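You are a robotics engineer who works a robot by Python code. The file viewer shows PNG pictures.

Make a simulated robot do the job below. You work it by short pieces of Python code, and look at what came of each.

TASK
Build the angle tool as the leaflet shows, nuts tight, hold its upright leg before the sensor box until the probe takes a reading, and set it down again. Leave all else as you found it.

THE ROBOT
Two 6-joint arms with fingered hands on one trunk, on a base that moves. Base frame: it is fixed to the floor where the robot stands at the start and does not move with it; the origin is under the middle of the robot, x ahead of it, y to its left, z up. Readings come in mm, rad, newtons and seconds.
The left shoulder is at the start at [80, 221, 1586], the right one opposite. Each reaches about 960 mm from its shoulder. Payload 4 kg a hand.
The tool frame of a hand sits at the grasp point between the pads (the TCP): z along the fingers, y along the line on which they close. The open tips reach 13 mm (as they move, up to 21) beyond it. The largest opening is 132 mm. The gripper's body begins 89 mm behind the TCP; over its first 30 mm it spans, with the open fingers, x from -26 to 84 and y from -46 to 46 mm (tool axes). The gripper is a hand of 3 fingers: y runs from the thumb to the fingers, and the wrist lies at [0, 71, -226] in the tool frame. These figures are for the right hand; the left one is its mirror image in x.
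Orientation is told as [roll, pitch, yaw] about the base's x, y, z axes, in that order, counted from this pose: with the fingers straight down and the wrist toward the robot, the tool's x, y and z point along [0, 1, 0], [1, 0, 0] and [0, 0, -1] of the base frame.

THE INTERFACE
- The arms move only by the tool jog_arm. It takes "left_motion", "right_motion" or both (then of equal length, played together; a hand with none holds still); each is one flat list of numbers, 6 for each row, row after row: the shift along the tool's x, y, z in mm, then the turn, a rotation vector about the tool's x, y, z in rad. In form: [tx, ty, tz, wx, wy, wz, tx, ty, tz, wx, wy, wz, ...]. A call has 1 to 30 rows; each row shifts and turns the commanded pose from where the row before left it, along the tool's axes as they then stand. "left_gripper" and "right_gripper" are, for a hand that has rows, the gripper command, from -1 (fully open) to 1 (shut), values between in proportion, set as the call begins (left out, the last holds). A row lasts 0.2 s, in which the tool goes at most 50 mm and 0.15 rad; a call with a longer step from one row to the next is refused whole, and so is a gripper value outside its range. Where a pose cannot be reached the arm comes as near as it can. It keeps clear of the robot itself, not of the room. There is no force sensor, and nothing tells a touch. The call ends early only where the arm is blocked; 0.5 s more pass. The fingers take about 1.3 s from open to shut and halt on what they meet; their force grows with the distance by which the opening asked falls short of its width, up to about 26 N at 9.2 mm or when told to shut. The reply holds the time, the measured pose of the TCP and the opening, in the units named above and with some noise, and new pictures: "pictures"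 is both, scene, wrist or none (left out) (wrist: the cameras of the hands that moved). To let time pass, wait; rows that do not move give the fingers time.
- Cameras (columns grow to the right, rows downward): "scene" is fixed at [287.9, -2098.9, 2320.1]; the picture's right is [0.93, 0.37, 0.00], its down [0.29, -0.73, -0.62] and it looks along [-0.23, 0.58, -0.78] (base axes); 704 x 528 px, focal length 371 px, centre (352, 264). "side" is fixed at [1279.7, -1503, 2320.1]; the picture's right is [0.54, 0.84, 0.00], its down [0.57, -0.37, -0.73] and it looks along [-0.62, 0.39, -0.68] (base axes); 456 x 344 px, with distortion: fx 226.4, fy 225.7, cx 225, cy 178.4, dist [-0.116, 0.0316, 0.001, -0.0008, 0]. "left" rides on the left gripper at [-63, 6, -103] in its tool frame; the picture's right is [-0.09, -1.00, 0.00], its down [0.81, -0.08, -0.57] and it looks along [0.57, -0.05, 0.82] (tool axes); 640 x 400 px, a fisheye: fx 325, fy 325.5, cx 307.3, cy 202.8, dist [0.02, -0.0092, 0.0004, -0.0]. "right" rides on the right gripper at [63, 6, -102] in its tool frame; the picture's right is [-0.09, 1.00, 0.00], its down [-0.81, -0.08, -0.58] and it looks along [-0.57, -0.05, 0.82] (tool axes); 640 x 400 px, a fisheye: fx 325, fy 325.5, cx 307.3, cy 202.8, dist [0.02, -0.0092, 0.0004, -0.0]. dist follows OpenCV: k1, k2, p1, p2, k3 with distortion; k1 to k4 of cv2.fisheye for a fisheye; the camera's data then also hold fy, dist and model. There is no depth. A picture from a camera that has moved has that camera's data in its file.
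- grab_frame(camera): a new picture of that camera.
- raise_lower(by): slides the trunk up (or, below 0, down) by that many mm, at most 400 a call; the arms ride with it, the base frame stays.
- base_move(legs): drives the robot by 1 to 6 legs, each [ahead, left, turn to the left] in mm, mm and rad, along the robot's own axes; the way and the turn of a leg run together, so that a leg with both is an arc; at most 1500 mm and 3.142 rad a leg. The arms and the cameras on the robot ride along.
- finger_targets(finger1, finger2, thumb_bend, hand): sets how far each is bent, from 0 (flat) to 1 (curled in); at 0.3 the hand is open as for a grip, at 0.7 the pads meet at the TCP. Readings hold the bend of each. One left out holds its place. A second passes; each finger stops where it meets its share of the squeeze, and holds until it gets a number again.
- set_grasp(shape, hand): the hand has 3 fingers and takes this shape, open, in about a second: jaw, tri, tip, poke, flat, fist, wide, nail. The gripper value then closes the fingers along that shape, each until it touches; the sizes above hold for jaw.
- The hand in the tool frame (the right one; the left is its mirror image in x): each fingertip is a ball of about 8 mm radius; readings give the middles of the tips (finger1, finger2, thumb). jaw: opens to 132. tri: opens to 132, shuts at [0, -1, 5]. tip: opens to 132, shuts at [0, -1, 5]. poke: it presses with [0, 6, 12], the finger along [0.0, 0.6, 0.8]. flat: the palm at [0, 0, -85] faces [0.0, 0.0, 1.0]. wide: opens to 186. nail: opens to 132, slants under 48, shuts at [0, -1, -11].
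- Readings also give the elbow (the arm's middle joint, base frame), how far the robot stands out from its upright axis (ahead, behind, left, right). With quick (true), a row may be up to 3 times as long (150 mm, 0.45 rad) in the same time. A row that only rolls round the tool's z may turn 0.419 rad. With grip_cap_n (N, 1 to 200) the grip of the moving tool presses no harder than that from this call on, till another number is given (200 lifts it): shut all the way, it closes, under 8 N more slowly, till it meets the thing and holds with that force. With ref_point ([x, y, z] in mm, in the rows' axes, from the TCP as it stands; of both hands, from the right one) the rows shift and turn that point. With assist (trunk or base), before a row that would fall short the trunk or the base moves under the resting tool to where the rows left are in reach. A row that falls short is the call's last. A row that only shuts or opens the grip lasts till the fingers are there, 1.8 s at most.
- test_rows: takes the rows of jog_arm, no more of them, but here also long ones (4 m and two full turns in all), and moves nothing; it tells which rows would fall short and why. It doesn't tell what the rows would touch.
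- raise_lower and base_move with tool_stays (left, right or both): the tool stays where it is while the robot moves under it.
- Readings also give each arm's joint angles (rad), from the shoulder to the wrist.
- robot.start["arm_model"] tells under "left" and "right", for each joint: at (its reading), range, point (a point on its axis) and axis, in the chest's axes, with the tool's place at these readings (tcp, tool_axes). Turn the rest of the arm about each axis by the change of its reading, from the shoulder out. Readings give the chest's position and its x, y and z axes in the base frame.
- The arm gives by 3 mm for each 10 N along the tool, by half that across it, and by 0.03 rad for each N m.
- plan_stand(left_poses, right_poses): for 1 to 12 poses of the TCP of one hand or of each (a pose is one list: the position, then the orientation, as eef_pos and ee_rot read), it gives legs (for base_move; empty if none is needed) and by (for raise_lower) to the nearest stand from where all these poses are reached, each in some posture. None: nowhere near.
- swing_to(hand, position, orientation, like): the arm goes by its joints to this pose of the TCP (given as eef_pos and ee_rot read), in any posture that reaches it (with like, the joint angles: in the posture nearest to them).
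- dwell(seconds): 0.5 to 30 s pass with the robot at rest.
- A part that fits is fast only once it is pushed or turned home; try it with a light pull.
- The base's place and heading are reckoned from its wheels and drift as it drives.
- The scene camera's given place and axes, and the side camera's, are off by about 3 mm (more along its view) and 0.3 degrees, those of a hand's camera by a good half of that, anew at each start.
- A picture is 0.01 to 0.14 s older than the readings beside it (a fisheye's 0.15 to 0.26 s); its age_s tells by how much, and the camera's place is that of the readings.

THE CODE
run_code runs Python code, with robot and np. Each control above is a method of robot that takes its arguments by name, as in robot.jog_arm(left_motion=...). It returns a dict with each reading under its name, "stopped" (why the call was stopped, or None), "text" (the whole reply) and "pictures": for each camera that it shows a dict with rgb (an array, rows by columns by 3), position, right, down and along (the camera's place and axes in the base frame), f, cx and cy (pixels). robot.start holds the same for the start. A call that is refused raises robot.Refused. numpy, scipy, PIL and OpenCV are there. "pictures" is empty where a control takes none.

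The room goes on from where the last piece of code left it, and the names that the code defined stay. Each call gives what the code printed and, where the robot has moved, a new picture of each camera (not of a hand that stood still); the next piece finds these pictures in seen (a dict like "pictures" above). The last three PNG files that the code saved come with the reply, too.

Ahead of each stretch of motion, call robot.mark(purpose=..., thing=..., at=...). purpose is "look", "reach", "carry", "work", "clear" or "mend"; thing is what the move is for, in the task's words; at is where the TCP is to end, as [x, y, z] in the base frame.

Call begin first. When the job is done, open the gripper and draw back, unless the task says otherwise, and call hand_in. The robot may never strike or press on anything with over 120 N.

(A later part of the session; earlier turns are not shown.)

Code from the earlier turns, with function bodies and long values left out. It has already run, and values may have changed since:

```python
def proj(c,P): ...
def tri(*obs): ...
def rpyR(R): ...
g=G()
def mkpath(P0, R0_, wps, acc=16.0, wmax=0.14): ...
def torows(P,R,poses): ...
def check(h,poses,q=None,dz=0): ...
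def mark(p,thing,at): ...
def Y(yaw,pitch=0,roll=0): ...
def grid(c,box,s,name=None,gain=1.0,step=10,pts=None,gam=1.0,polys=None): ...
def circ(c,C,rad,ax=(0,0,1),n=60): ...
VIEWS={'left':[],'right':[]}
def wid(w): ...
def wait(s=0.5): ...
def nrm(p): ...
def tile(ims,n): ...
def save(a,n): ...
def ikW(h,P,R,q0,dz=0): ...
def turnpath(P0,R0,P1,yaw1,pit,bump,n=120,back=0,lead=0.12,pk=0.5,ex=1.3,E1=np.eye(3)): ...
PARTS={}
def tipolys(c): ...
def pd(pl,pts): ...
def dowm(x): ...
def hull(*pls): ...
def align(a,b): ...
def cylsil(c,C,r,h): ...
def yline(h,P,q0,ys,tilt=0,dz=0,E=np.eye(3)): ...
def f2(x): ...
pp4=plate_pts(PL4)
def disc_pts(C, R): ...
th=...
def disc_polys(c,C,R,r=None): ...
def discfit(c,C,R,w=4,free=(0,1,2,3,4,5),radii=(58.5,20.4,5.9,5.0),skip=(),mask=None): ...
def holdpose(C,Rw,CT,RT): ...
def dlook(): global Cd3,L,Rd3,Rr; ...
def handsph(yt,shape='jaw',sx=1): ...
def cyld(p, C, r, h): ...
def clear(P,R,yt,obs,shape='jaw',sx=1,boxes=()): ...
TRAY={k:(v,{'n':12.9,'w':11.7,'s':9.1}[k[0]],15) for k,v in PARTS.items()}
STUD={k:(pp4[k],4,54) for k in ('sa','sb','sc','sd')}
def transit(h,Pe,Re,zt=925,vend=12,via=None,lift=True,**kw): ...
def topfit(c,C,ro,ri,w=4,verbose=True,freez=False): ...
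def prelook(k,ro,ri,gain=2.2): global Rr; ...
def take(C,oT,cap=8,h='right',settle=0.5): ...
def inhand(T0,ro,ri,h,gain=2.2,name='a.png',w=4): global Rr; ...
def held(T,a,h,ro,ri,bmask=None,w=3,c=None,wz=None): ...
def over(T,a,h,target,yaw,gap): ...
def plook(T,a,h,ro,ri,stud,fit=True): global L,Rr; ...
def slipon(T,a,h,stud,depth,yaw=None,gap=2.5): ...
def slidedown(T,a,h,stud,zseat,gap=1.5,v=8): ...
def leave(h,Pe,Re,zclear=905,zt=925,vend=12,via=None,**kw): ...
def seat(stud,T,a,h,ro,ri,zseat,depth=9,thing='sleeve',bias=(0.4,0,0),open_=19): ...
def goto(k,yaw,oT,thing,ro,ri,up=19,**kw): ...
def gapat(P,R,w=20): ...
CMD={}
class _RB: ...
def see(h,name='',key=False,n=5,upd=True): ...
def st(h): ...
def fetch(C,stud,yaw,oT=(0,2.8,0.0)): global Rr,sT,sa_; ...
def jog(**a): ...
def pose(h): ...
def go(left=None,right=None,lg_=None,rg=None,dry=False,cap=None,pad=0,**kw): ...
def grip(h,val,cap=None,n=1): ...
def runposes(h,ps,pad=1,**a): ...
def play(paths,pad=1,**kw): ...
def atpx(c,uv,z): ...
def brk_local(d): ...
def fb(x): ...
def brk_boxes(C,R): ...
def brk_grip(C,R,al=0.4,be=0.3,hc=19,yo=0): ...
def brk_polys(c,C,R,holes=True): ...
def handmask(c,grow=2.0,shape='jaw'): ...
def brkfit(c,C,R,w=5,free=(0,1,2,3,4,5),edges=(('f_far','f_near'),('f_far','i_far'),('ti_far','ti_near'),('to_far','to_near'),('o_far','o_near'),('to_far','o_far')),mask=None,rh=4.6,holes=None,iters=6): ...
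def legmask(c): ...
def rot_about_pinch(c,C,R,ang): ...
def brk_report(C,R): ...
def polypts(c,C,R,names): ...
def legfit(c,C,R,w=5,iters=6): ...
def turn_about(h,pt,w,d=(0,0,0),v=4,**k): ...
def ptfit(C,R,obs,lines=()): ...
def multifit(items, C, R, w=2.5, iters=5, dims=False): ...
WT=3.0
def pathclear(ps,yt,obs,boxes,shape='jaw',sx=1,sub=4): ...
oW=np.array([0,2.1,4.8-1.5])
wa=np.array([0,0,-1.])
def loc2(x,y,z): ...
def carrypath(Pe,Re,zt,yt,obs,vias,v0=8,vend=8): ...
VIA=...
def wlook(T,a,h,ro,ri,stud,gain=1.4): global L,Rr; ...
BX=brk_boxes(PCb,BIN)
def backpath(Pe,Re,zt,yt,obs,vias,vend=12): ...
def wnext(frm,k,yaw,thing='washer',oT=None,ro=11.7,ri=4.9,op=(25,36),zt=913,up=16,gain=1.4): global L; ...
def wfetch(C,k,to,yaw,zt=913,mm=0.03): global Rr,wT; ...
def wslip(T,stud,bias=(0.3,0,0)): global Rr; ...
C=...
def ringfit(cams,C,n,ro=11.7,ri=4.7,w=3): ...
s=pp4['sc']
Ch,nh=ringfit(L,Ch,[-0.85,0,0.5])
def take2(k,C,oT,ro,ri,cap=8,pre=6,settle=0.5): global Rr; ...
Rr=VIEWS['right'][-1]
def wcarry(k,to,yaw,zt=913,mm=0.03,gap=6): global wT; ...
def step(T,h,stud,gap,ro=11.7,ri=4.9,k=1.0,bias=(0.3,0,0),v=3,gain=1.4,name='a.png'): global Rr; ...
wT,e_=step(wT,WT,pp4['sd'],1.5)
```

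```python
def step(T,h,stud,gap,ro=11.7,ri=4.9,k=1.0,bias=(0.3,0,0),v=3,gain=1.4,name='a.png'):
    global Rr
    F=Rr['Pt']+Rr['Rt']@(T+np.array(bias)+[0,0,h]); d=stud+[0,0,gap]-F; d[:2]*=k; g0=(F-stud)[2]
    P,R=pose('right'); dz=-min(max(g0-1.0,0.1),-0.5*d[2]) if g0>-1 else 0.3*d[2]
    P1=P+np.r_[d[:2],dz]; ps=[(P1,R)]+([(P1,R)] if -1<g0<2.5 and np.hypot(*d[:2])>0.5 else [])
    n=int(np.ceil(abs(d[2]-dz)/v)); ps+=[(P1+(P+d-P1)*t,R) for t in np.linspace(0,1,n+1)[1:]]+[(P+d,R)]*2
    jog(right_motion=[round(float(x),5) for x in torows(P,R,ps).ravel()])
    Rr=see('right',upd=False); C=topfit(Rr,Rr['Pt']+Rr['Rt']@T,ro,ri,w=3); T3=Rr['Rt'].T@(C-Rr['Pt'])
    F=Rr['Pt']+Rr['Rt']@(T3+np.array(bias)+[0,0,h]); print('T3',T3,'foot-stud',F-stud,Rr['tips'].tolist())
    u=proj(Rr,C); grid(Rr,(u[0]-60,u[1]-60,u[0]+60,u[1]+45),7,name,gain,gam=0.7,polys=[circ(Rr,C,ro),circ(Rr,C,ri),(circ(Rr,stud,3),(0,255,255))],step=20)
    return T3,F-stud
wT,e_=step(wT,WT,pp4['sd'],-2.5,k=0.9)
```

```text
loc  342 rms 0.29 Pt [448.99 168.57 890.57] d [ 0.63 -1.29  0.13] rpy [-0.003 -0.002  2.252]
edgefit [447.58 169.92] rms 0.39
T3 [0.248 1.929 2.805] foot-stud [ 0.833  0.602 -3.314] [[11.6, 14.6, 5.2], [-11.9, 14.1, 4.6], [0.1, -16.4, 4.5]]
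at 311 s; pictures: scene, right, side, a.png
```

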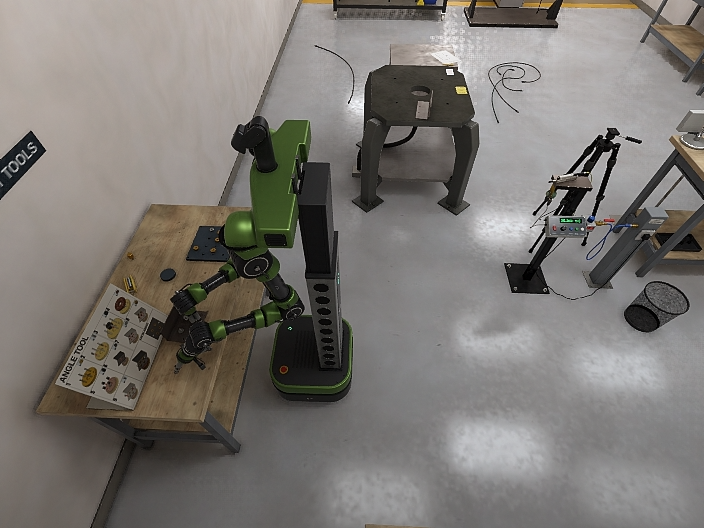

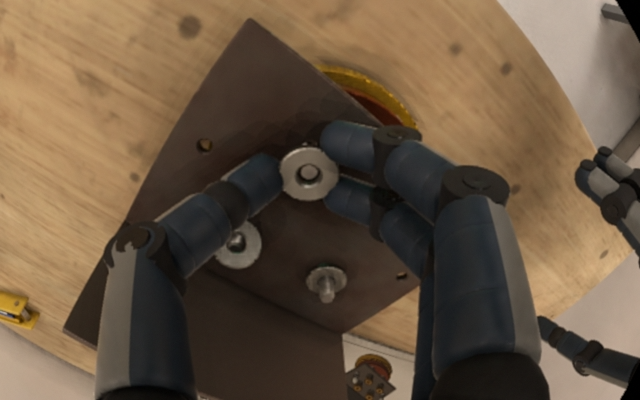

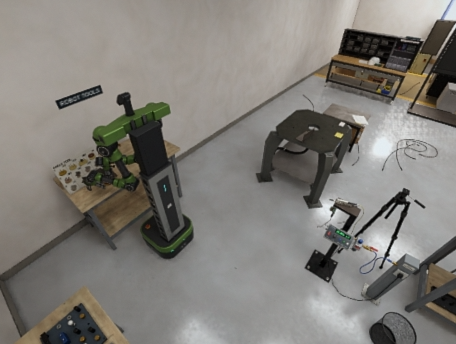

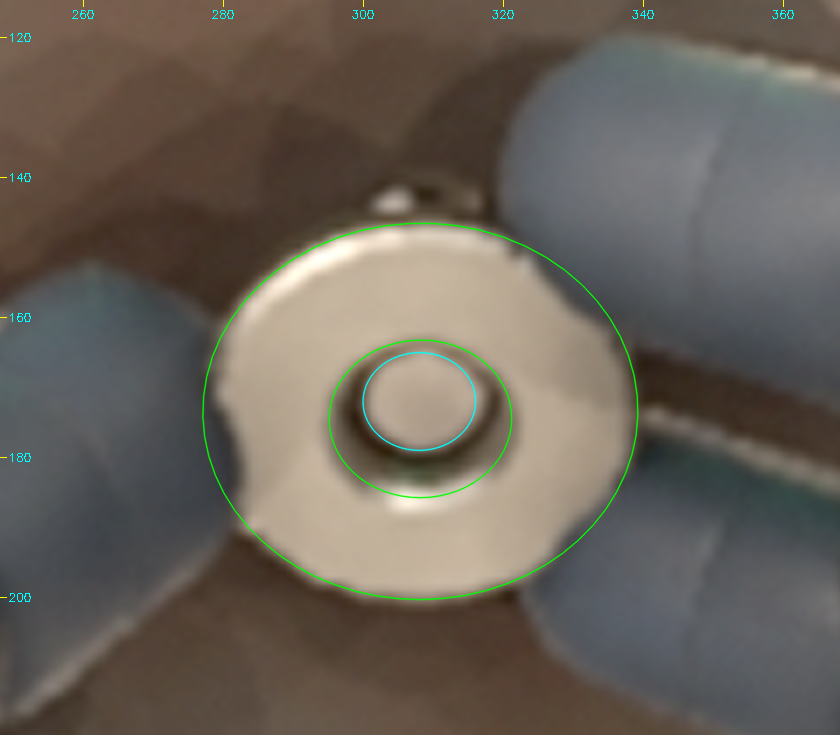

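```python
P,R=pose('right'); go(right=[(P+[-0.3,-0.3,-3.0],R,3)])
mark('clear','washer',P+[0,0,20]); grip('right',wid(25),cap=15,n=1)
Rr=see('right'); L=see('left')
u=proj(Rr,Ch)
save(tile([grid(Rr,(u[0]-45,u[1]-45,u[0]+45,u[1]+45),8,gain=1.3,polys=[circ(Rr,Ch,11.7,nh),circ(Rr,Ch,4.7,nh),(circ(Rr,pp4['sc'],3),(0,255,255))]),grid(L,(135,250,225,340),8,gain=1.3)],2),'a.png')
```

```text
right t 311.5 P [448.4 168.  888.6] e [-0.  -0.4 -0.1] rpy [-0.004 -0.004  2.253] w 16.5 stopped None
right t 312.8 P [448.4 167.9 888.1] e [-0.1 -0.5 -0.5] rpy [-0.004 -0.004  2.253] w 24.2 stopped None
[[12.1, 20.4, 5.0], [-11.2, 19.5, 4.9], [-0.3, -21.4, 4.2]]
loc  362 rms 0.30 Pt [448.93 168.37 887.55] d [ 0.29  0.18 -1.  ] rpy [-0.004 -0.002  2.252]
   err vs cmd [ 0.52 -0.09 -1.1 ] [ 0.003 -0.001  0.001]
loc  420 rms 0.26 Pt [409.48 351.78 886.06] d [-0.51 -0.19  1.31] rpy [ 0.351 -0.002 -2.306]
at 313 s; pictures: scene, right, side, a.png
```

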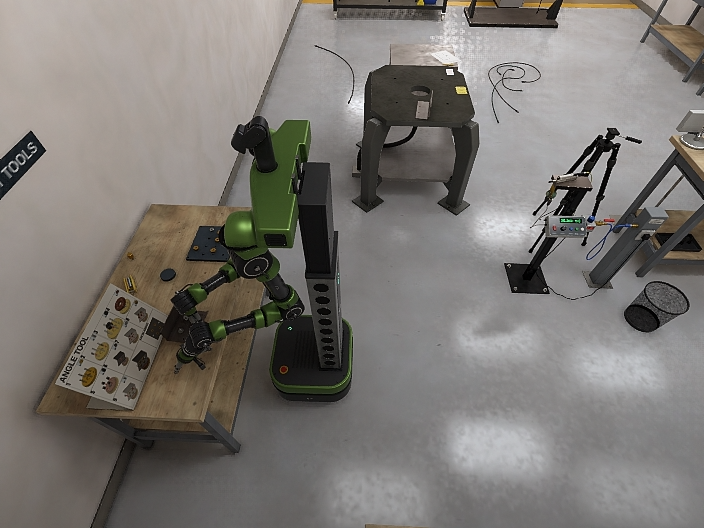

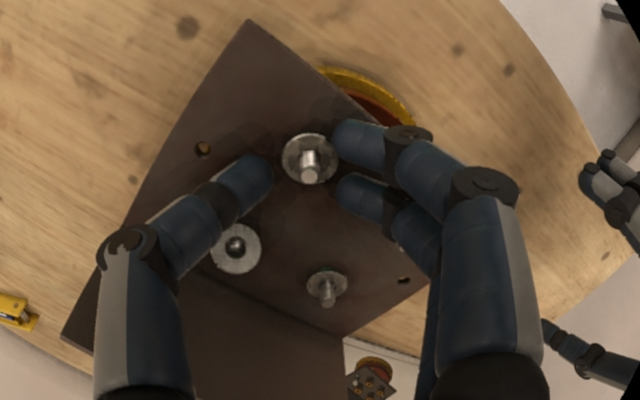

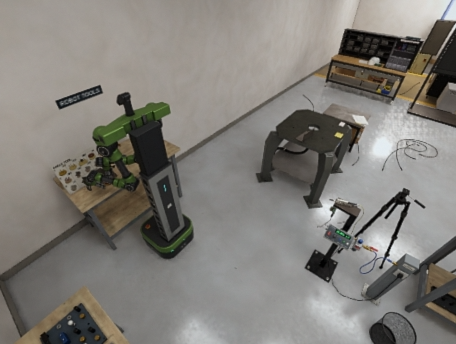

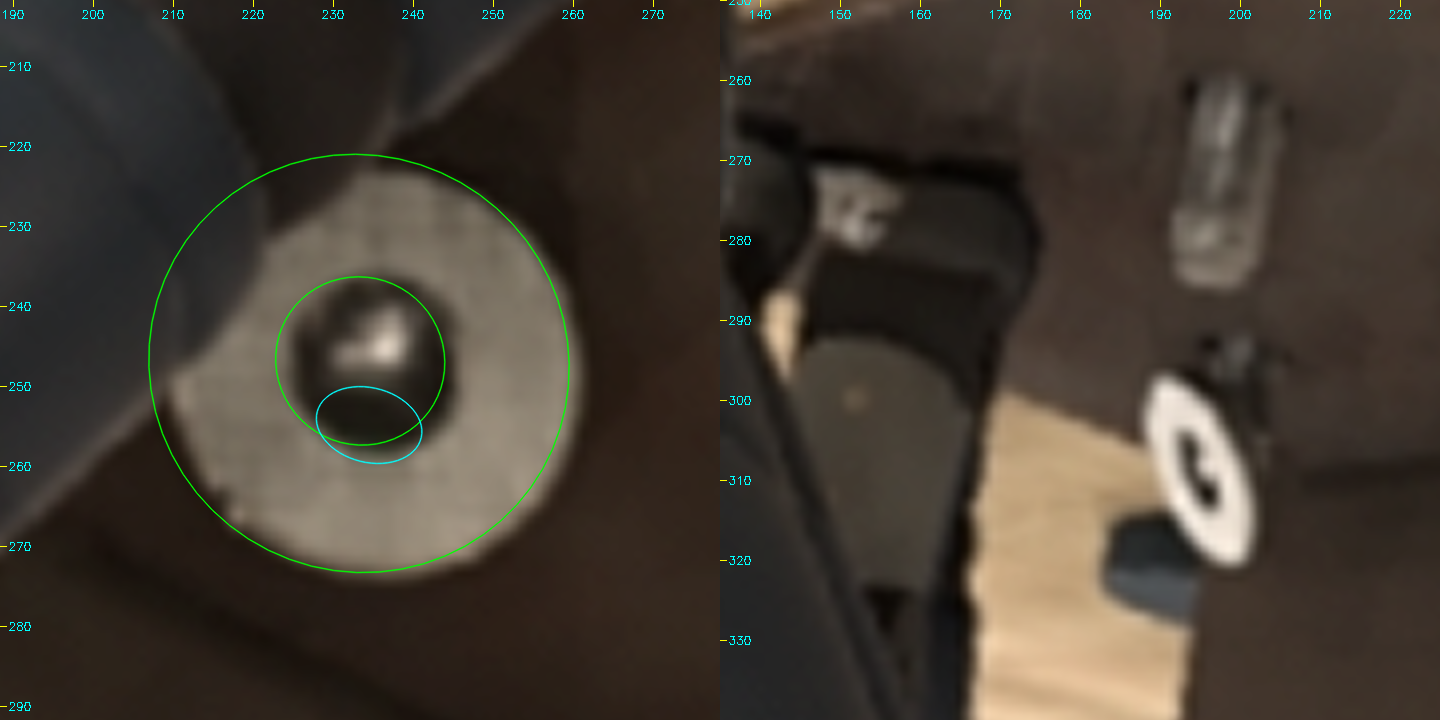

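```python
Ch=tri([(Rr,(235.3,248)),(L,(195.3,308.6))]) if True else None
print(Ch)
Ch=np.array(Ch[0] if isinstance(Ch,tuple) else Ch); print(Ch-pp4['sc'])
def pf2(x):
    m=nh+np.array([x[3],x[4],0]); m/=np.linalg.norm(m); return Ch+x[:3],m
s=pp4['sc']; ud=np.array([0.975,0.22,0])
th=np.array([0,-21.3,4.0])
def thumbpose(a,z,R): return s+ud*a+[0,0,z]-R@th
others={k:o for k,o in STUD.items() if k not in ('hang',)}
for yaw in (1.9,2.0,2.15):
  for pit in (0,-0.15,-0.3):
    for rol in (0,0.15):
        R=Y(yaw,pit,rol); pts=[thumbpose(a,z,R) for a,z in ((-14,13.5),(2,12.5),(9.5,12),(13,9))]
        sp=handsph(20.3); low=lambda P,i:(P+sp[i*26:(i+1)*26,:3]@R.T)[:,2]-sp[i*26:(i+1)*26,3]
        print(yaw,pit,rol,[ (round(clear(p,R,20.3,{k:o for k,o in others.items() if k!='sc'},boxes=BX)[0],1)) for p in pts],'sc',[round(clear(p,R,20.3,{'sc':STUD['sc']})[0],1) for p in pts],'low',[round(low(pts[1],i).min()-888.1,1) for i in range(3)],round(ikW('right',pts[1],R,g.r['right_joint angles'])[2],2),round(ikW('right',pts[3],R,g.r['right_joint angles'])[0][3],2))
```

```text
Traceback (most recent call last):
  File "code202", line 1, in <module>
    Ch=tri([(Rr,(235.3,248)),(L,(195.3,308.6))]) if True else None
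       ~~~^^^^^^^^^^^^^^^^^^^^^^^^^^^^^^^^^^^^^^
  File "code2", line 44, in tri
    d=ray(c,uv); M=np.eye(3)-np.outer(d,d); A+=M; b+=M@c['position']
  File "code2", line 10, in ray
    uv=np.array(uv,float).reshape(-1,1,2)
       ~~~~~~~~^^^^^^^^^^
ValueError: setting an array element with a sequence. The requested array has an inhomogeneous shape after 1 dimensions. The detected shape was (2,) + inhomogeneous part.
at 313 s; pictures: none, as the robot has not moved
```

```python
t_=tri((Rr,(235.3,248)),(L,(195.3,308.6))); print(t_)
Ch=np.array(t_[0] if isinstance(t_,tuple) else t_); print(Ch-pp4['sc'])
s=pp4['sc']; ud=np.array([0.975,0.22,0])
th=np.array([0,-21.3,4.0])
def thumbpose(a,z,R): return s+ud*a+[0,0,z]-R@th
others={k:o for k,o in STUD.items() if k not in ('hang',)}
for yaw in (1.9,2.0,2.15):
  for pit in (0,-0.15,-0.3):
    for rol in (0,0.15):
        R=Y(yaw,pit,rol); pts=[thumbpose(a,z,R) for a,z in ((-14,13.5),(2,12.5),(9.5,12),(13,9))]
        sp=handsph(20.3); low=lambda P,i:(P+sp[i*26:(i+1)*26,:3]@R.T)[:,2]-sp[i*26:(i+1)*26,3]
        print(yaw,pit,rol,[ (round(clear(p,R,20.3,{k:o for k,o in others.items() if k!='sc'},boxes=BX)[0],1)) for p in pts],'sc',[round(clear(p,R,20.3,{'sc':STUD['sc']})[0],1) for p in pts],'low',[round(float(low(pts[1],i).min()-888.1),1) for i in range(3)],round(ikW('right',pts[1],R,g.r['right_joint angles'])[2],2),round(ikW('right',pts[3],R,g.r['right_joint angles'])[0][3],2))
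```

```text
(array([494.549, 162.449, 887.114]), [0.3, 0.3])
[-3.478 -1.263 -0.967]
1.9 0 0 [17.7, 5.7, 5.0, 3.0] sc [6.4, 2.5, 2.4, 3.9] low [1.5, 1.5, 2.5] 0.04 0.87
1.9 0 0.15 [19.6, 9.8, 7.8, 4.1] sc [6.4, 2.3, 2.4, 4.2] low [6.8, 7.9, 2.3] 0.06 1.08
1.9 -0.15 0 [15.2, 5.6, 5.1, 2.8] sc [6.0, 2.1, 2.9, 4.3] low [-2.7, 0.7, 2.0] 0.06 1.0
1.9 -0.15 0.15 [18.8, 10.0, 8.7, 6.1] sc [6.0, 1.9, 2.9, 4.3] low [2.6, 7.1, 1.9] 0.09 1.18
1.9 -0.3 0 [11.3, 5.9, 4.9, 2.7] sc [6.0, 1.8, 3.9, 4.3] low [-6.6, 0.1, 1.8] 0.09 1.08
1.9 -0.3 0.15 [16.7, 10.2, 8.2, 6.1] sc [6.1, 1.7, 4.0, 4.3] low [-1.2, 6.6, 1.6] 0.13 1.25
2.0 0 0 [18.0, 7.5, 3.8, 2.6] sc [6.4, 2.5, 2.5, 4.1] low [1.5, 1.5, 2.5] 0.08 0.93
2.0 0 0.15 [20.2, 10.9, 5.6, 1.8] sc [6.5, 2.3, 2.4, 4.3] low [6.3, 7.8, 2.3] 0.11 1.13
2.0 -0.15 0 [14.7, 6.7, 3.9, 1.8] sc [6.0, 2.1, 3.0, 4.3] low [-3.2, 0.1, 2.1] 0.1 1.04
2.0 -0.15 0.15 [18.9, 10.1, 8.3, 5.4] sc [6.1, 1.9, 3.0, 4.3] low [1.7, 6.4, 1.9] 0.14 1.22
2.0 -0.3 0 [10.3, 6.0, 4.1, 1.2] sc [6.0, 1.9, 4.1, 4.3] low [-7.6, -1.1, 1.9] 0.14 1.11
2.0 -0.3 0.15 [15.3, 9.6, 7.6, 5.2] sc [6.1, 1.7, 4.1, 4.3] low [-2.6, 5.2, 1.6] 0.18 1.28
2.15 0 0 [13.2, 11.5, 4.6, 0.7] sc [6.5, 2.5, 2.7, 4.4] low [1.5, 1.5, 2.5] 0.14 1.01
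2.15 0 0.15 [15.9, 9.6, 2.6, -1.4] sc [6.7, 2.2, 2.5, 4.4] low [5.5, 7.5, 2.2] 0.17 1.19
2.15 -0.15 0 [10.8, 11.2, 5.4, 3.2] sc [6.0, 2.1, 3.4, 4.3] low [-3.9, -0.9, 2.1] 0.17 1.11
2.15 -0.15 0.15 [13.4, 12.9, 8.2, 4.6] sc [6.2, 1.9, 3.2, 4.3] low [0.3, 5.2, 1.8] 0.21 1.27
2.15 -0.3 0 [9.1, 8.1, 4.7, 2.0] sc [6.0, 2.0, 4.4, 4.3] low [-8.8, -2.9, 2.0] 0.21 1.17
2.15 -0.3 0.15 [12.0, 11.1, 6.8, 3.7] sc [6.2, 1.7, 4.3, 4.3] low [-4.7, 3.2, 1.7] 0.26 1.32
at 313 s; pictures: none, as the robot has not moved
```

```python
Rn=Y(2.0,-0.1,0.15); P0_=thumbpose(-15,13.3,Rn); P,R=pose('right')
w=[(np.r_[P[:2],910],R,12,8),(P0_+[-10,0,2],Rn,20,6),(P0_,Rn,6)]
ps=mkpath(P,R,w); print(check('right',ps),pathclear([(P,R)]+ps,20.3,others,BX),gapat(P0_,Rn))
mark('mend','washer',thumbpose(13,9,Rn))
go(right=w,pad=1)
Rr=see('right'); L=see('left')
def nlook():
    t=Rr['Pt']+Rr['Rt']@Rr['tips'][2]-s; print('thumb a,b,z',t@ud,t@np.array([-ud[1],ud[0],0]),t[2])
    u=proj(Rr,s)
    save(tile([grid(Rr,(u[0]-50,u[1]-50,u[0]+50,u[1]+50),7,gain=1.3,polys=[(circ(Rr,pp4['sc'],3),(0,255,255))]),grid(L,(165,275,235,345),10,gain=1.3,polys=[(circ(L,pp4['sc'],3),(0,255,255))])],2),'a.png'); return t
t=nlook()
```

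```text
{'margin': np.float64(0.08), 'err': np.float64(0.0), 'dq': np.float64(0.12), 'q': array([-0.9 ,  0.49,  0.  ,  1.31, -0.63, -1.91, -1.23])} [(1.9, 'flat'), (10.2, 'sd'), (14.7, 'sd'), (15.1, 'sd'), (11.3, 'sc'), (6.7, 'sc')] (np.float64(0.09), (89, 5, 5))
right t 314.5 P [472.2 177.9 908. ] e [-2.  -1.2  0.6] rpy [-0.148 -0.093  2.001] w 25.3 stopped None
loc  367 rms 0.27 Pt [473.2  176.74 908.21] d [ 1.49 -1.85 -0.37] rpy [-0.148 -0.092  1.998]
   err vs cmd [-0.98 -2.36  0.87] [-0.005  0.003 -0.002]
loc  420 rms 0.26 Pt [409.57 351.81 886.  ] d [-0.54 -0.23  1.35] rpy [ 0.351 -0.002 -2.306]
thumb a,b,z -16.17591994310738 -2.134578388608621 14.0717044934554
at 314 s; pictures: scene, right, side, a.png
```

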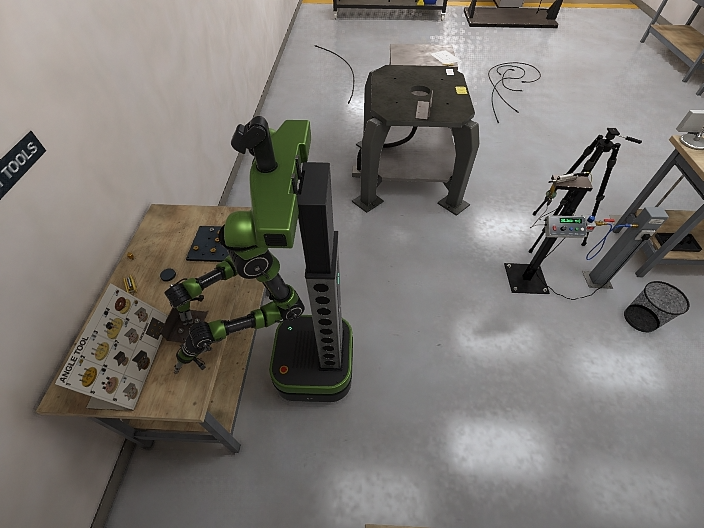

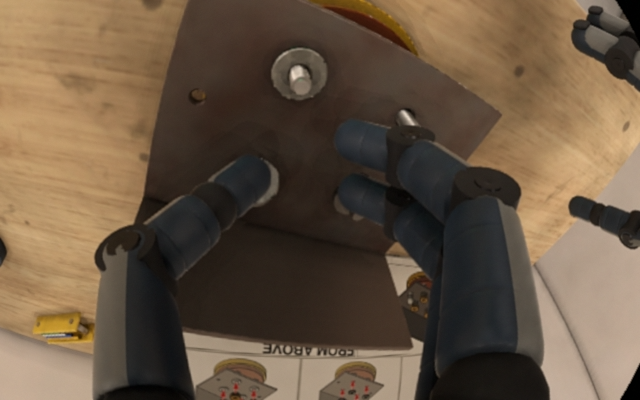

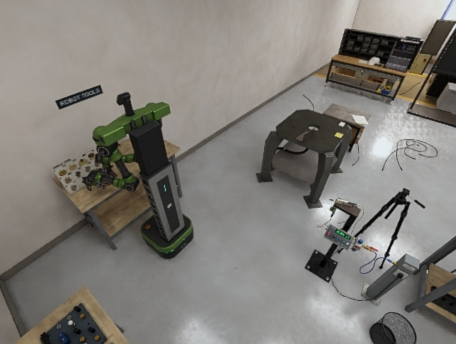

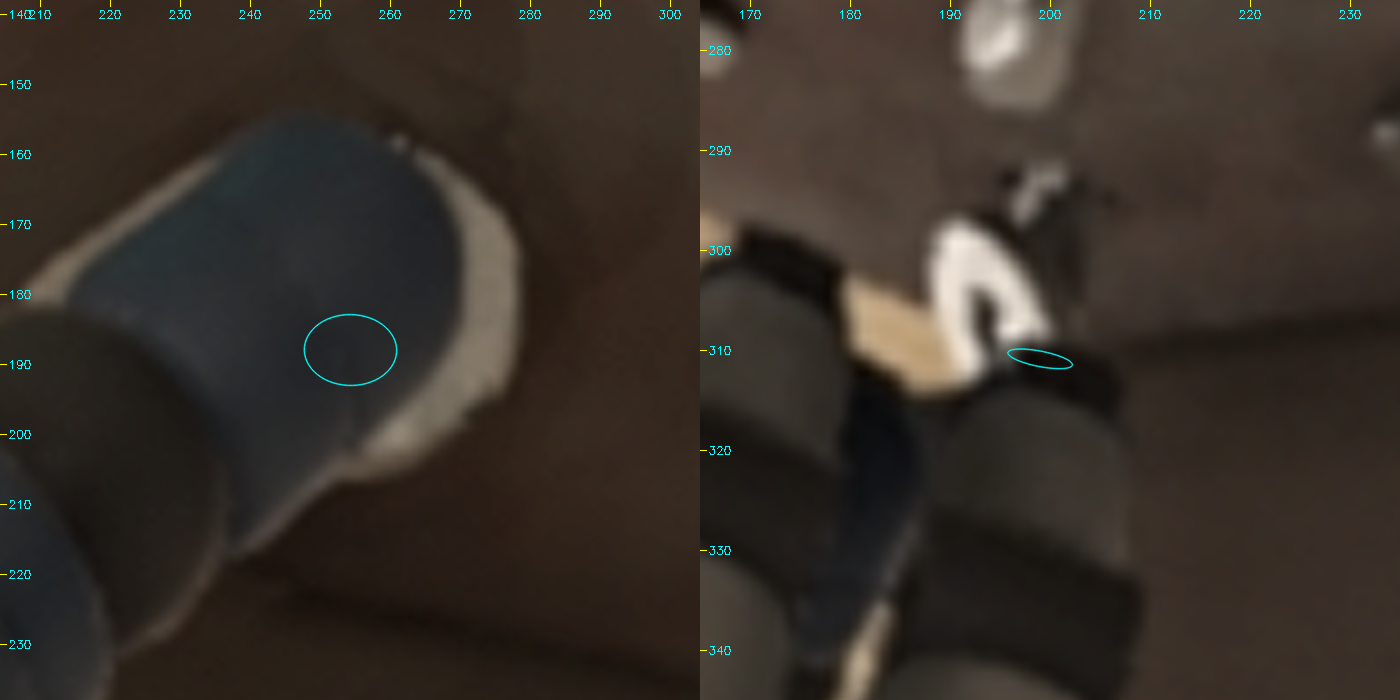

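```python
def tgoto(pts,v=3):
    P,R=pose('right'); t0=Rr['Pt']+Rr['Rt']@th
    go(right=[(P+(s+ud*a+[0,0,z]-t0),R,v,1.5) for a,z in pts],pad=2)
tgoto([(-9,12.8),(5,12.3)])
Rr=see('right',upd=False); L=see('left'); t=nlook()
```

```text
right t 316.5 P [492.5 184.5 906. ] e [-1.7 -0.2  0.2] rpy [-0.149 -0.093  2.002] w 25.4 stopped None
loc  398 rms 0.28 Pt [494.37 184.17 905.18] d [ 2.54 -1.   -1.28] rpy [-0.15  -0.091  1.998]
loc  420 rms 0.28 Pt [409.46 351.77 886.08] d [-0.45 -0.23  1.32] rpy [ 0.351 -0.001 -2.306]
thumb a,b,z 6.1082735018174805 0.4544619523038812 11.051170745939203
at 317 s; pictures: scene, right, side, a.png
```

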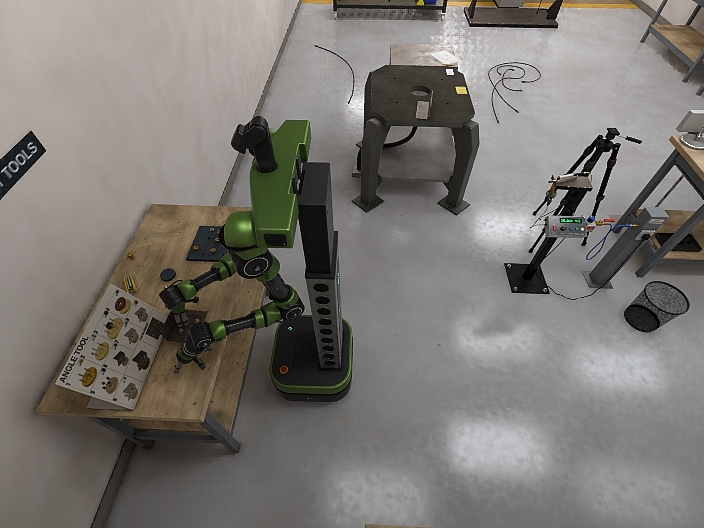

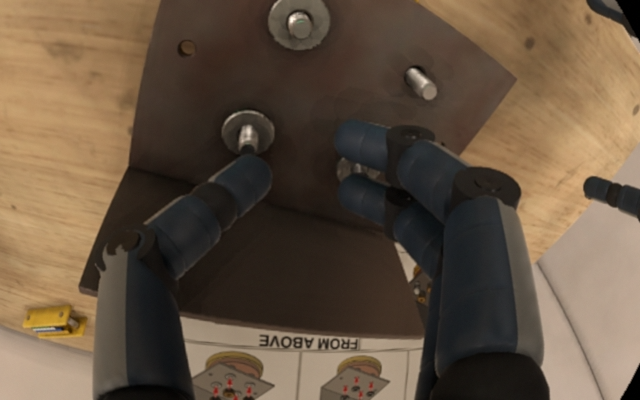

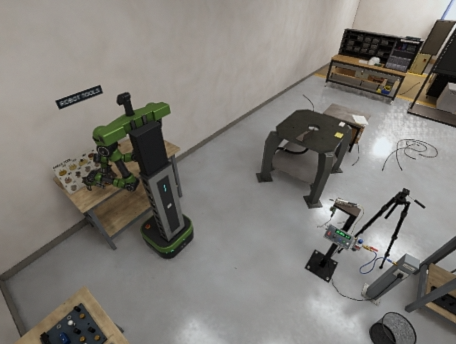

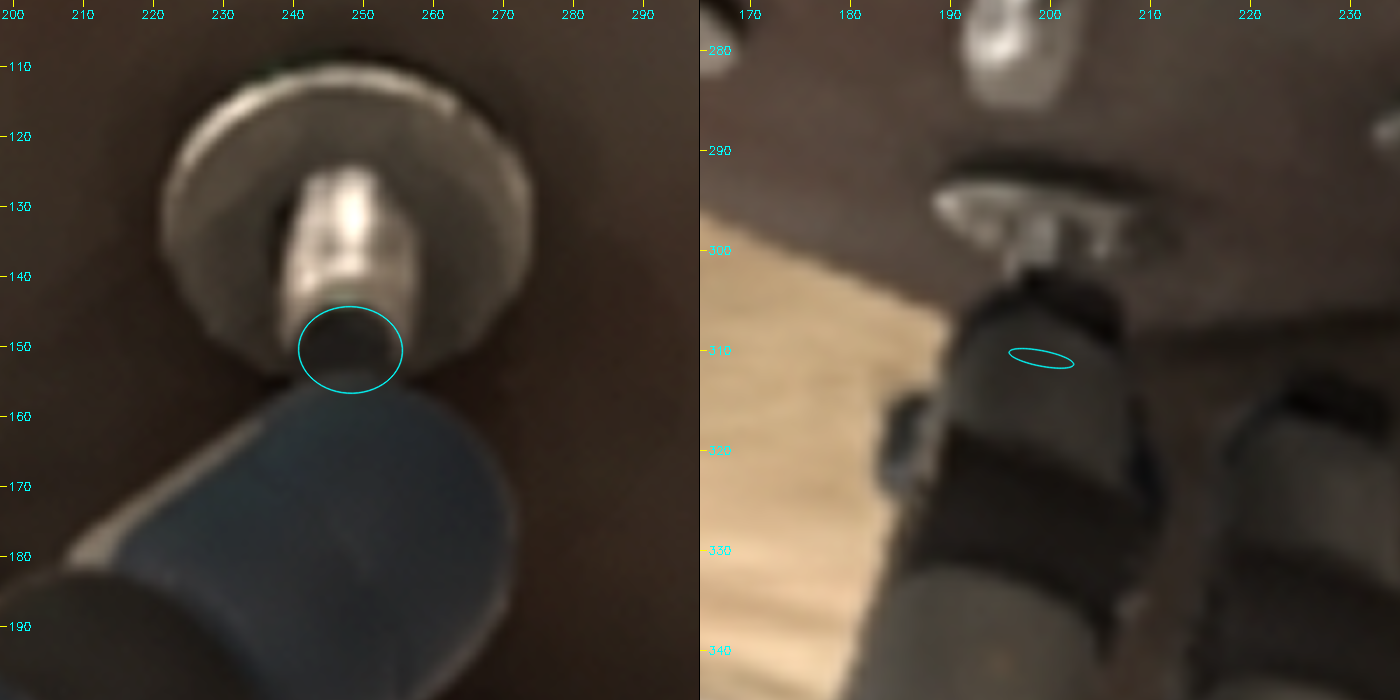

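```python
STUD.pop('hang')
yaw=2.15; Pg=PARTS['wD']-Y(yaw)@oW; Pe=Pg+[0,0,16]; P,R=pose('right')
w=[(P+[-8,0,10],R,14,6),(loc2(8,-110,917),Y(2.25),45,50),(np.r_[Pe[0]-4,Pe[1]+12,905],Y(yaw),45,30),(Pe+[0,0,6],Y(yaw),25,5),(Pe,Y(yaw),8)]
ps=mkpath(P,R,w); ck=check('right',ps); pc=pathclear([(P,R)]+ps,26,{**STUD,**{k:o for k,o in TRAY.items() if k!='wD'}},BX); print(ck,pc)
assert ck['margin']>0.03 and min(pc[1:])[0]>4
mark('reach','washer',Pg); go(right=w,rg=wid(36),pad=1)
L=see('left'); grid(L,(135,235,285,330),7,'b.png',gain=1.5,step=10)
C=prelook('wD',11.7,4.9,gain=1.4)
wT=take2('wD',C,oW,11.7,4.9)
```

```text
{'margin': np.float64(0.09), 'err': np.float64(0.0), 'dq': np.float64(0.18), 'q': array([ 0.3 ,  0.18,  0.  ,  1.64, -0.44, -1.27, -2.45])} [(1.9, 'sc'), (9.5, 'sc'), (14.9, 'sd'), (26.5, 'sc'), (32.3, 'flat'), (61.3, 'flat'), (94.1, 'leg'), (127.6, 'leg'), (90.9, 'nutA'), (59.8, 'nutA'), (48.3, 'nutA'), (41.2, 'nutA'), (41.2, 'nutA'), (39.5, 'nutB'), (32.1, 'nutC'), (15.6, 'nutC'), (11.9, 'nutC')]
right t 321.2 P [ 538.4 -416.8  865.5] e [-2.3 -1.8 -2.9] rpy [ 0.002 -0.002  2.147] w 36.9 stopped None
loc  420 rms 0.21 Pt [409.4  350.66 886.5 ] d [0.47 0.28 0.07] rpy [ 0.351 -0.    -2.306]
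loc  247 rms 0.33 Pt [ 538.08 -416.19  866.44] d [ 0.12 -0.17  0.55] rpy [0.002 0.001 2.147]
   err vs cmd [-2.69 -1.14 -1.91] [-0.002  0.001 -0.003]
edgefit [ 539.95 -413.26] rms 0.37
moved [0.33  0.038 0.   ] in tool [-3.21   1.462 17.381] [[12.3, 26.1, 4.9], [-12.8, 25.8, 5.0], [-0.2, -27.7, 4.8]]
right t 322.2 P [ 542.6 -414.5  857.7] e [ 1.   0.4 -0.7] rpy [ 0.002 -0.002  2.147] w 36.9 stopped None
loc  244 rms 0.38 Pt [ 542.93 -413.17  859.49] d [0.57 0.6  2.05] rpy [0.002 0.    2.148]
edgefit [ 540.07 -413.16] rms 0.35
to go [-1.712 -1.739 -7.143]
right t 323.3 P [ 539.5 -416.5  852.3] e [-0.4  0.   1.1] rpy [ 0.004 -0.002  2.148] w 36.9 stopped None
right t 325.2 P [ 540.  -415.9  851.1] e [ 0.1  0.7 -0.1] rpy [ 0.001 -0.001  2.146] w 15.4 stopped None
[[12.2, 15.1, 5.2], [-12.0, 16.2, 5.0], [-0.1, -16.5, 3.9]]
loc  240 rms 0.34 Pt [ 540.03 -415.39  851.99] d [ 0.31 -0.11  0.66] rpy [0.002 0.001 2.148]
edgefit [ 539.81 -413.  ] rms 0.43
in hand [-1.125  2.128  2.938] [[12.5, 13.9, 4.8], [-12.0, 16.2, 5.0], [-0.1, -16.5, 3.9]] [-0.262  0.158  0.   ]
at 326 s; pictures: scene, right, side, b.png, a.png, c.png
```

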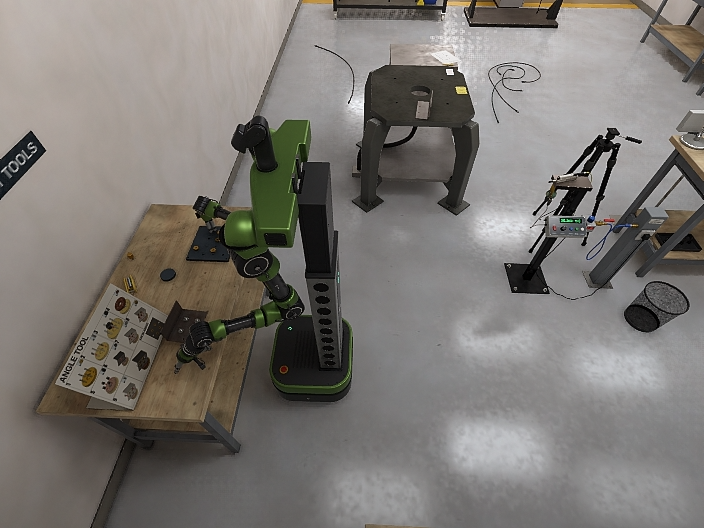

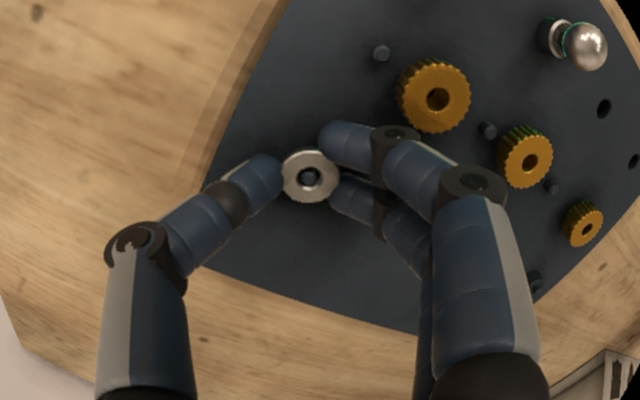

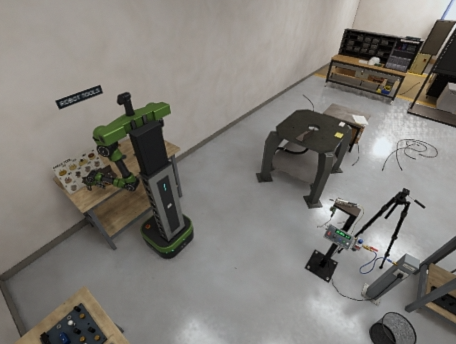

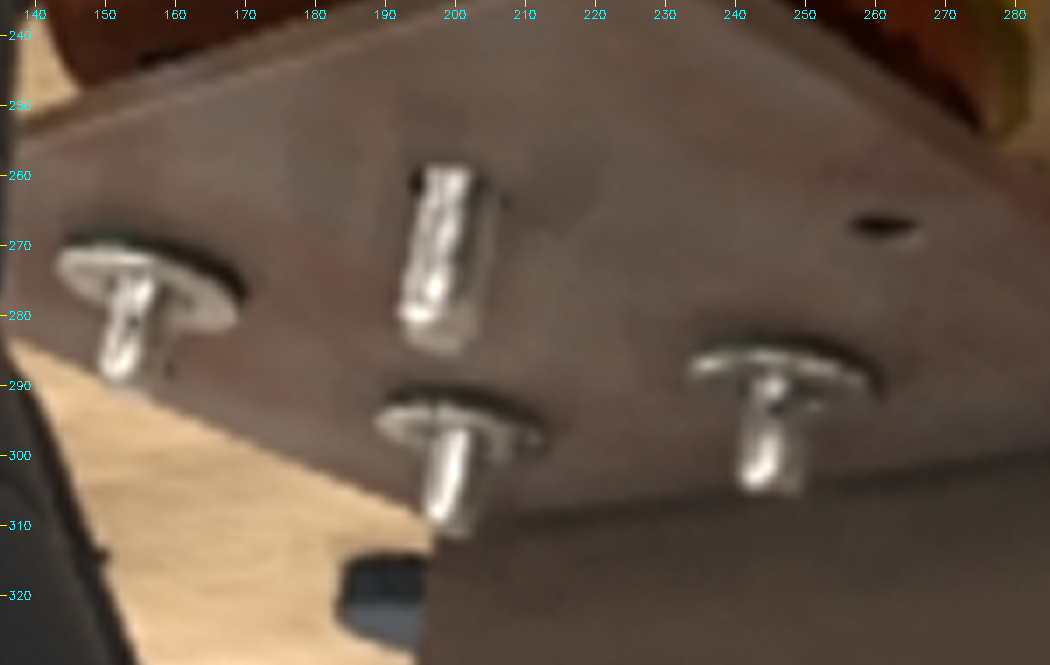

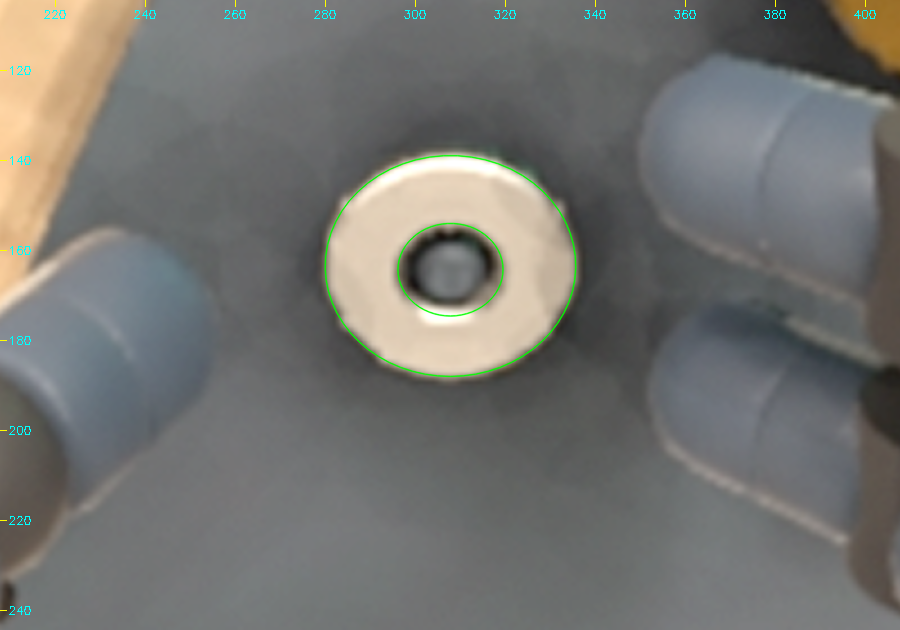

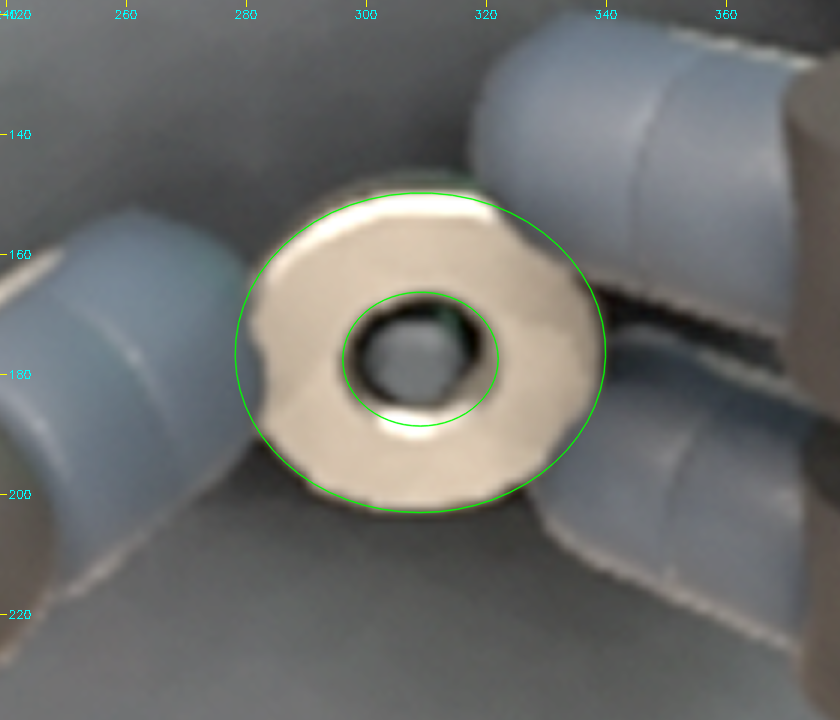

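```python
VIA['sa']=[(-24,-110,2.35,50)]
print(gapat(pp4['sa']+[0,0,0],Y(2.2)))
wcarry('wD','sa',2.2,zt=914)
wT,e_=step(wT,WT,pp4['sa'],1.8,k=0.8,name='c.png')
```

```text
(np.float64(0.17), (27, 1, 2))
21 {'margin': np.float64(0.09), 'err': np.float64(0.0), 'dq': np.float64(0.16), 'q': array([-0.99,  0.66,  0.  ,  1.  , -0.68, -1.86, -1.35])} (10.9, 'sd') (np.float64(0.14), (33, 1, 2))
right t 331.1 P [455.1 222.1 899.6] e [ 2.4 -0.3 -0.4] rpy [-0.005 -0.003  2.198] w 15.4 stopped None
loc  242 rms 0.30 Pt [455.35 223.13 898.64] d [ 0.09  0.85 -1.09] rpy [-0.005 -0.001  2.198]
   err vs cmd [ 2.63  0.83 -1.38] [ 0.004 -0.004 -0.002]
loc  420 rms 0.23 Pt [409.43 351.78 886.1 ] d [-0.18  0.24  0.3 ] rpy [ 0.351 -0.002 -2.306]
edgefit [454.97 225.59] rms 0.42
T [-1.119  2.211  2.938] foot-stud [2.608 0.917 4.629] ax [-0.004 -0.004  1.   ]
loc  245 rms 0.32 Pt [452.61 221.97 896.42] d [ 1.4  -1.57 -0.56] rpy [-0.005  0.     2.197]
edgefit [452.22 224.44] rms 0.43
T3 [-1.115  2.231  2.938] foot-stud [-0.381 -0.418  2.41 ] [[12.5, 13.9, 4.8], [-11.9, 15.0, 4.7], [-0.1, -16.5, 3.9]]
at 332 s; pictures: scene, right, side, a.png, c.png
```

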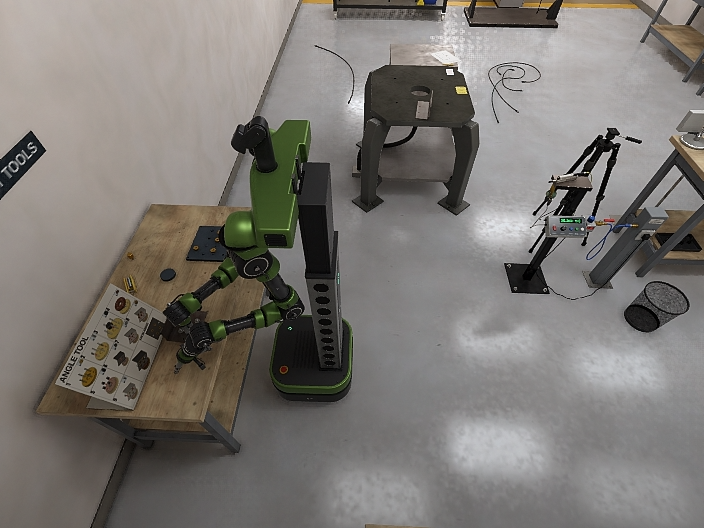

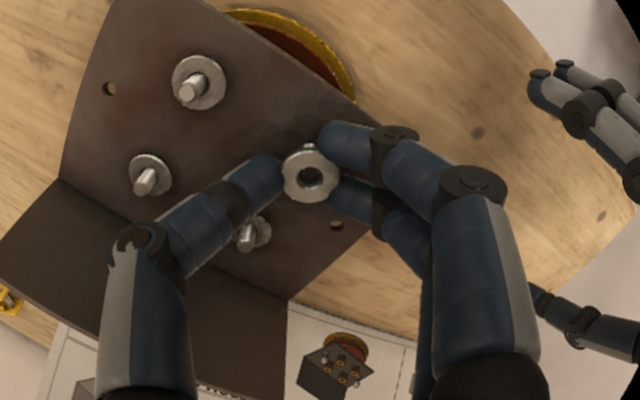

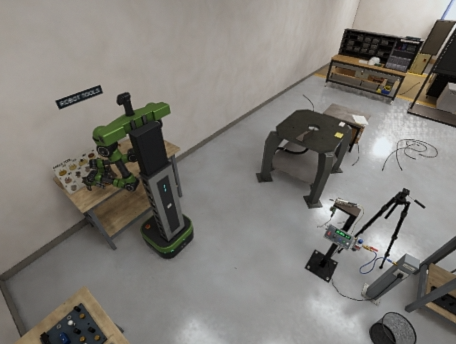

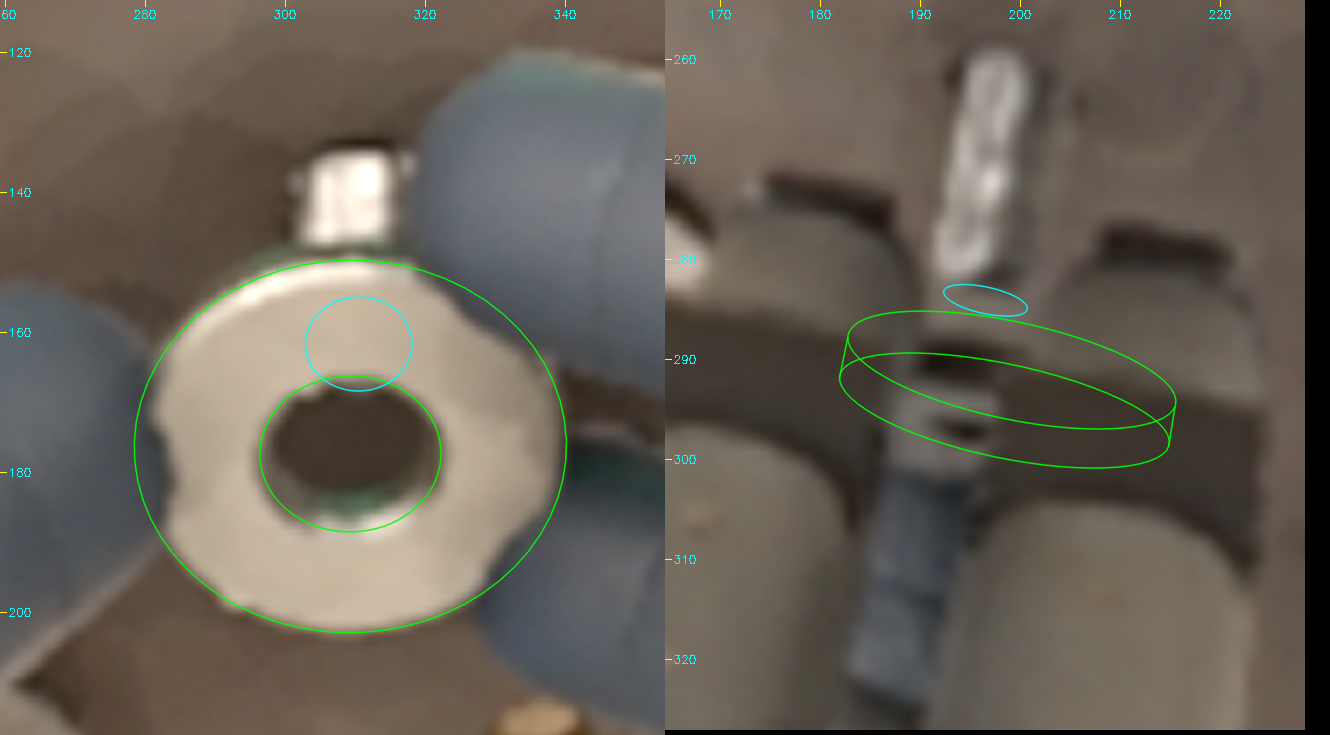

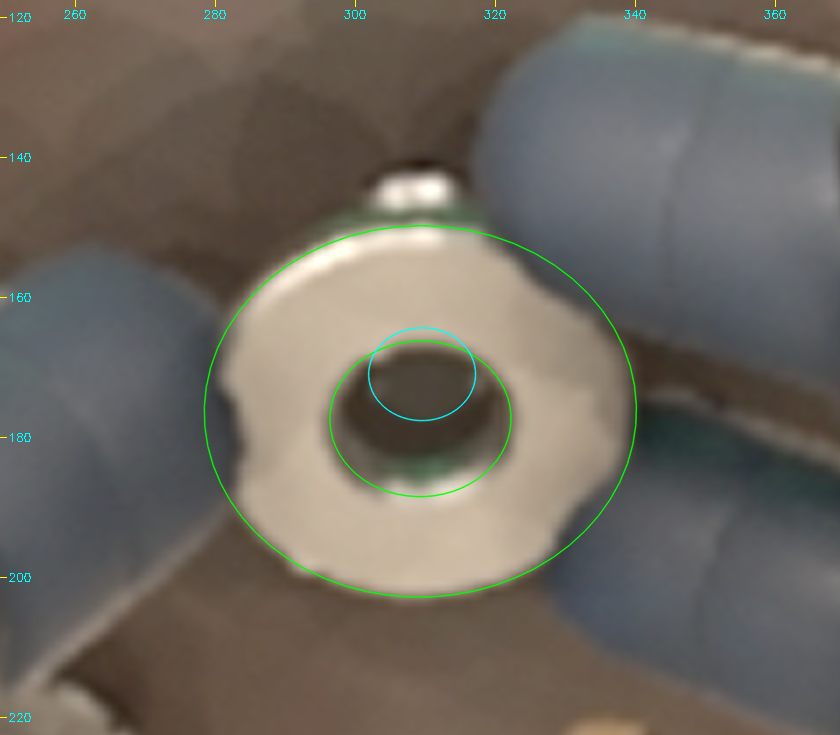

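```python
wT,e_=step(wT,WT,pp4['sa'],-3,k=0.7,name='a.png')
```

```text
loc  241 rms 0.37 Pt [452.26 222.44 891.66] d [ 1.1  -1.73 -1.11] rpy [-0.005 -0.001  2.198]
edgefit [451.97 224.89] rms 0.4
T3 [-1.194  2.147  2.938] foot-stud [-0.63   0.034 -2.353] [[12.5, 13.9, 4.8], [-11.9, 15.0, 4.7], [-0.1, -16.5, 3.9]]
at 333 s; pictures: scene, right, side, a.png
```

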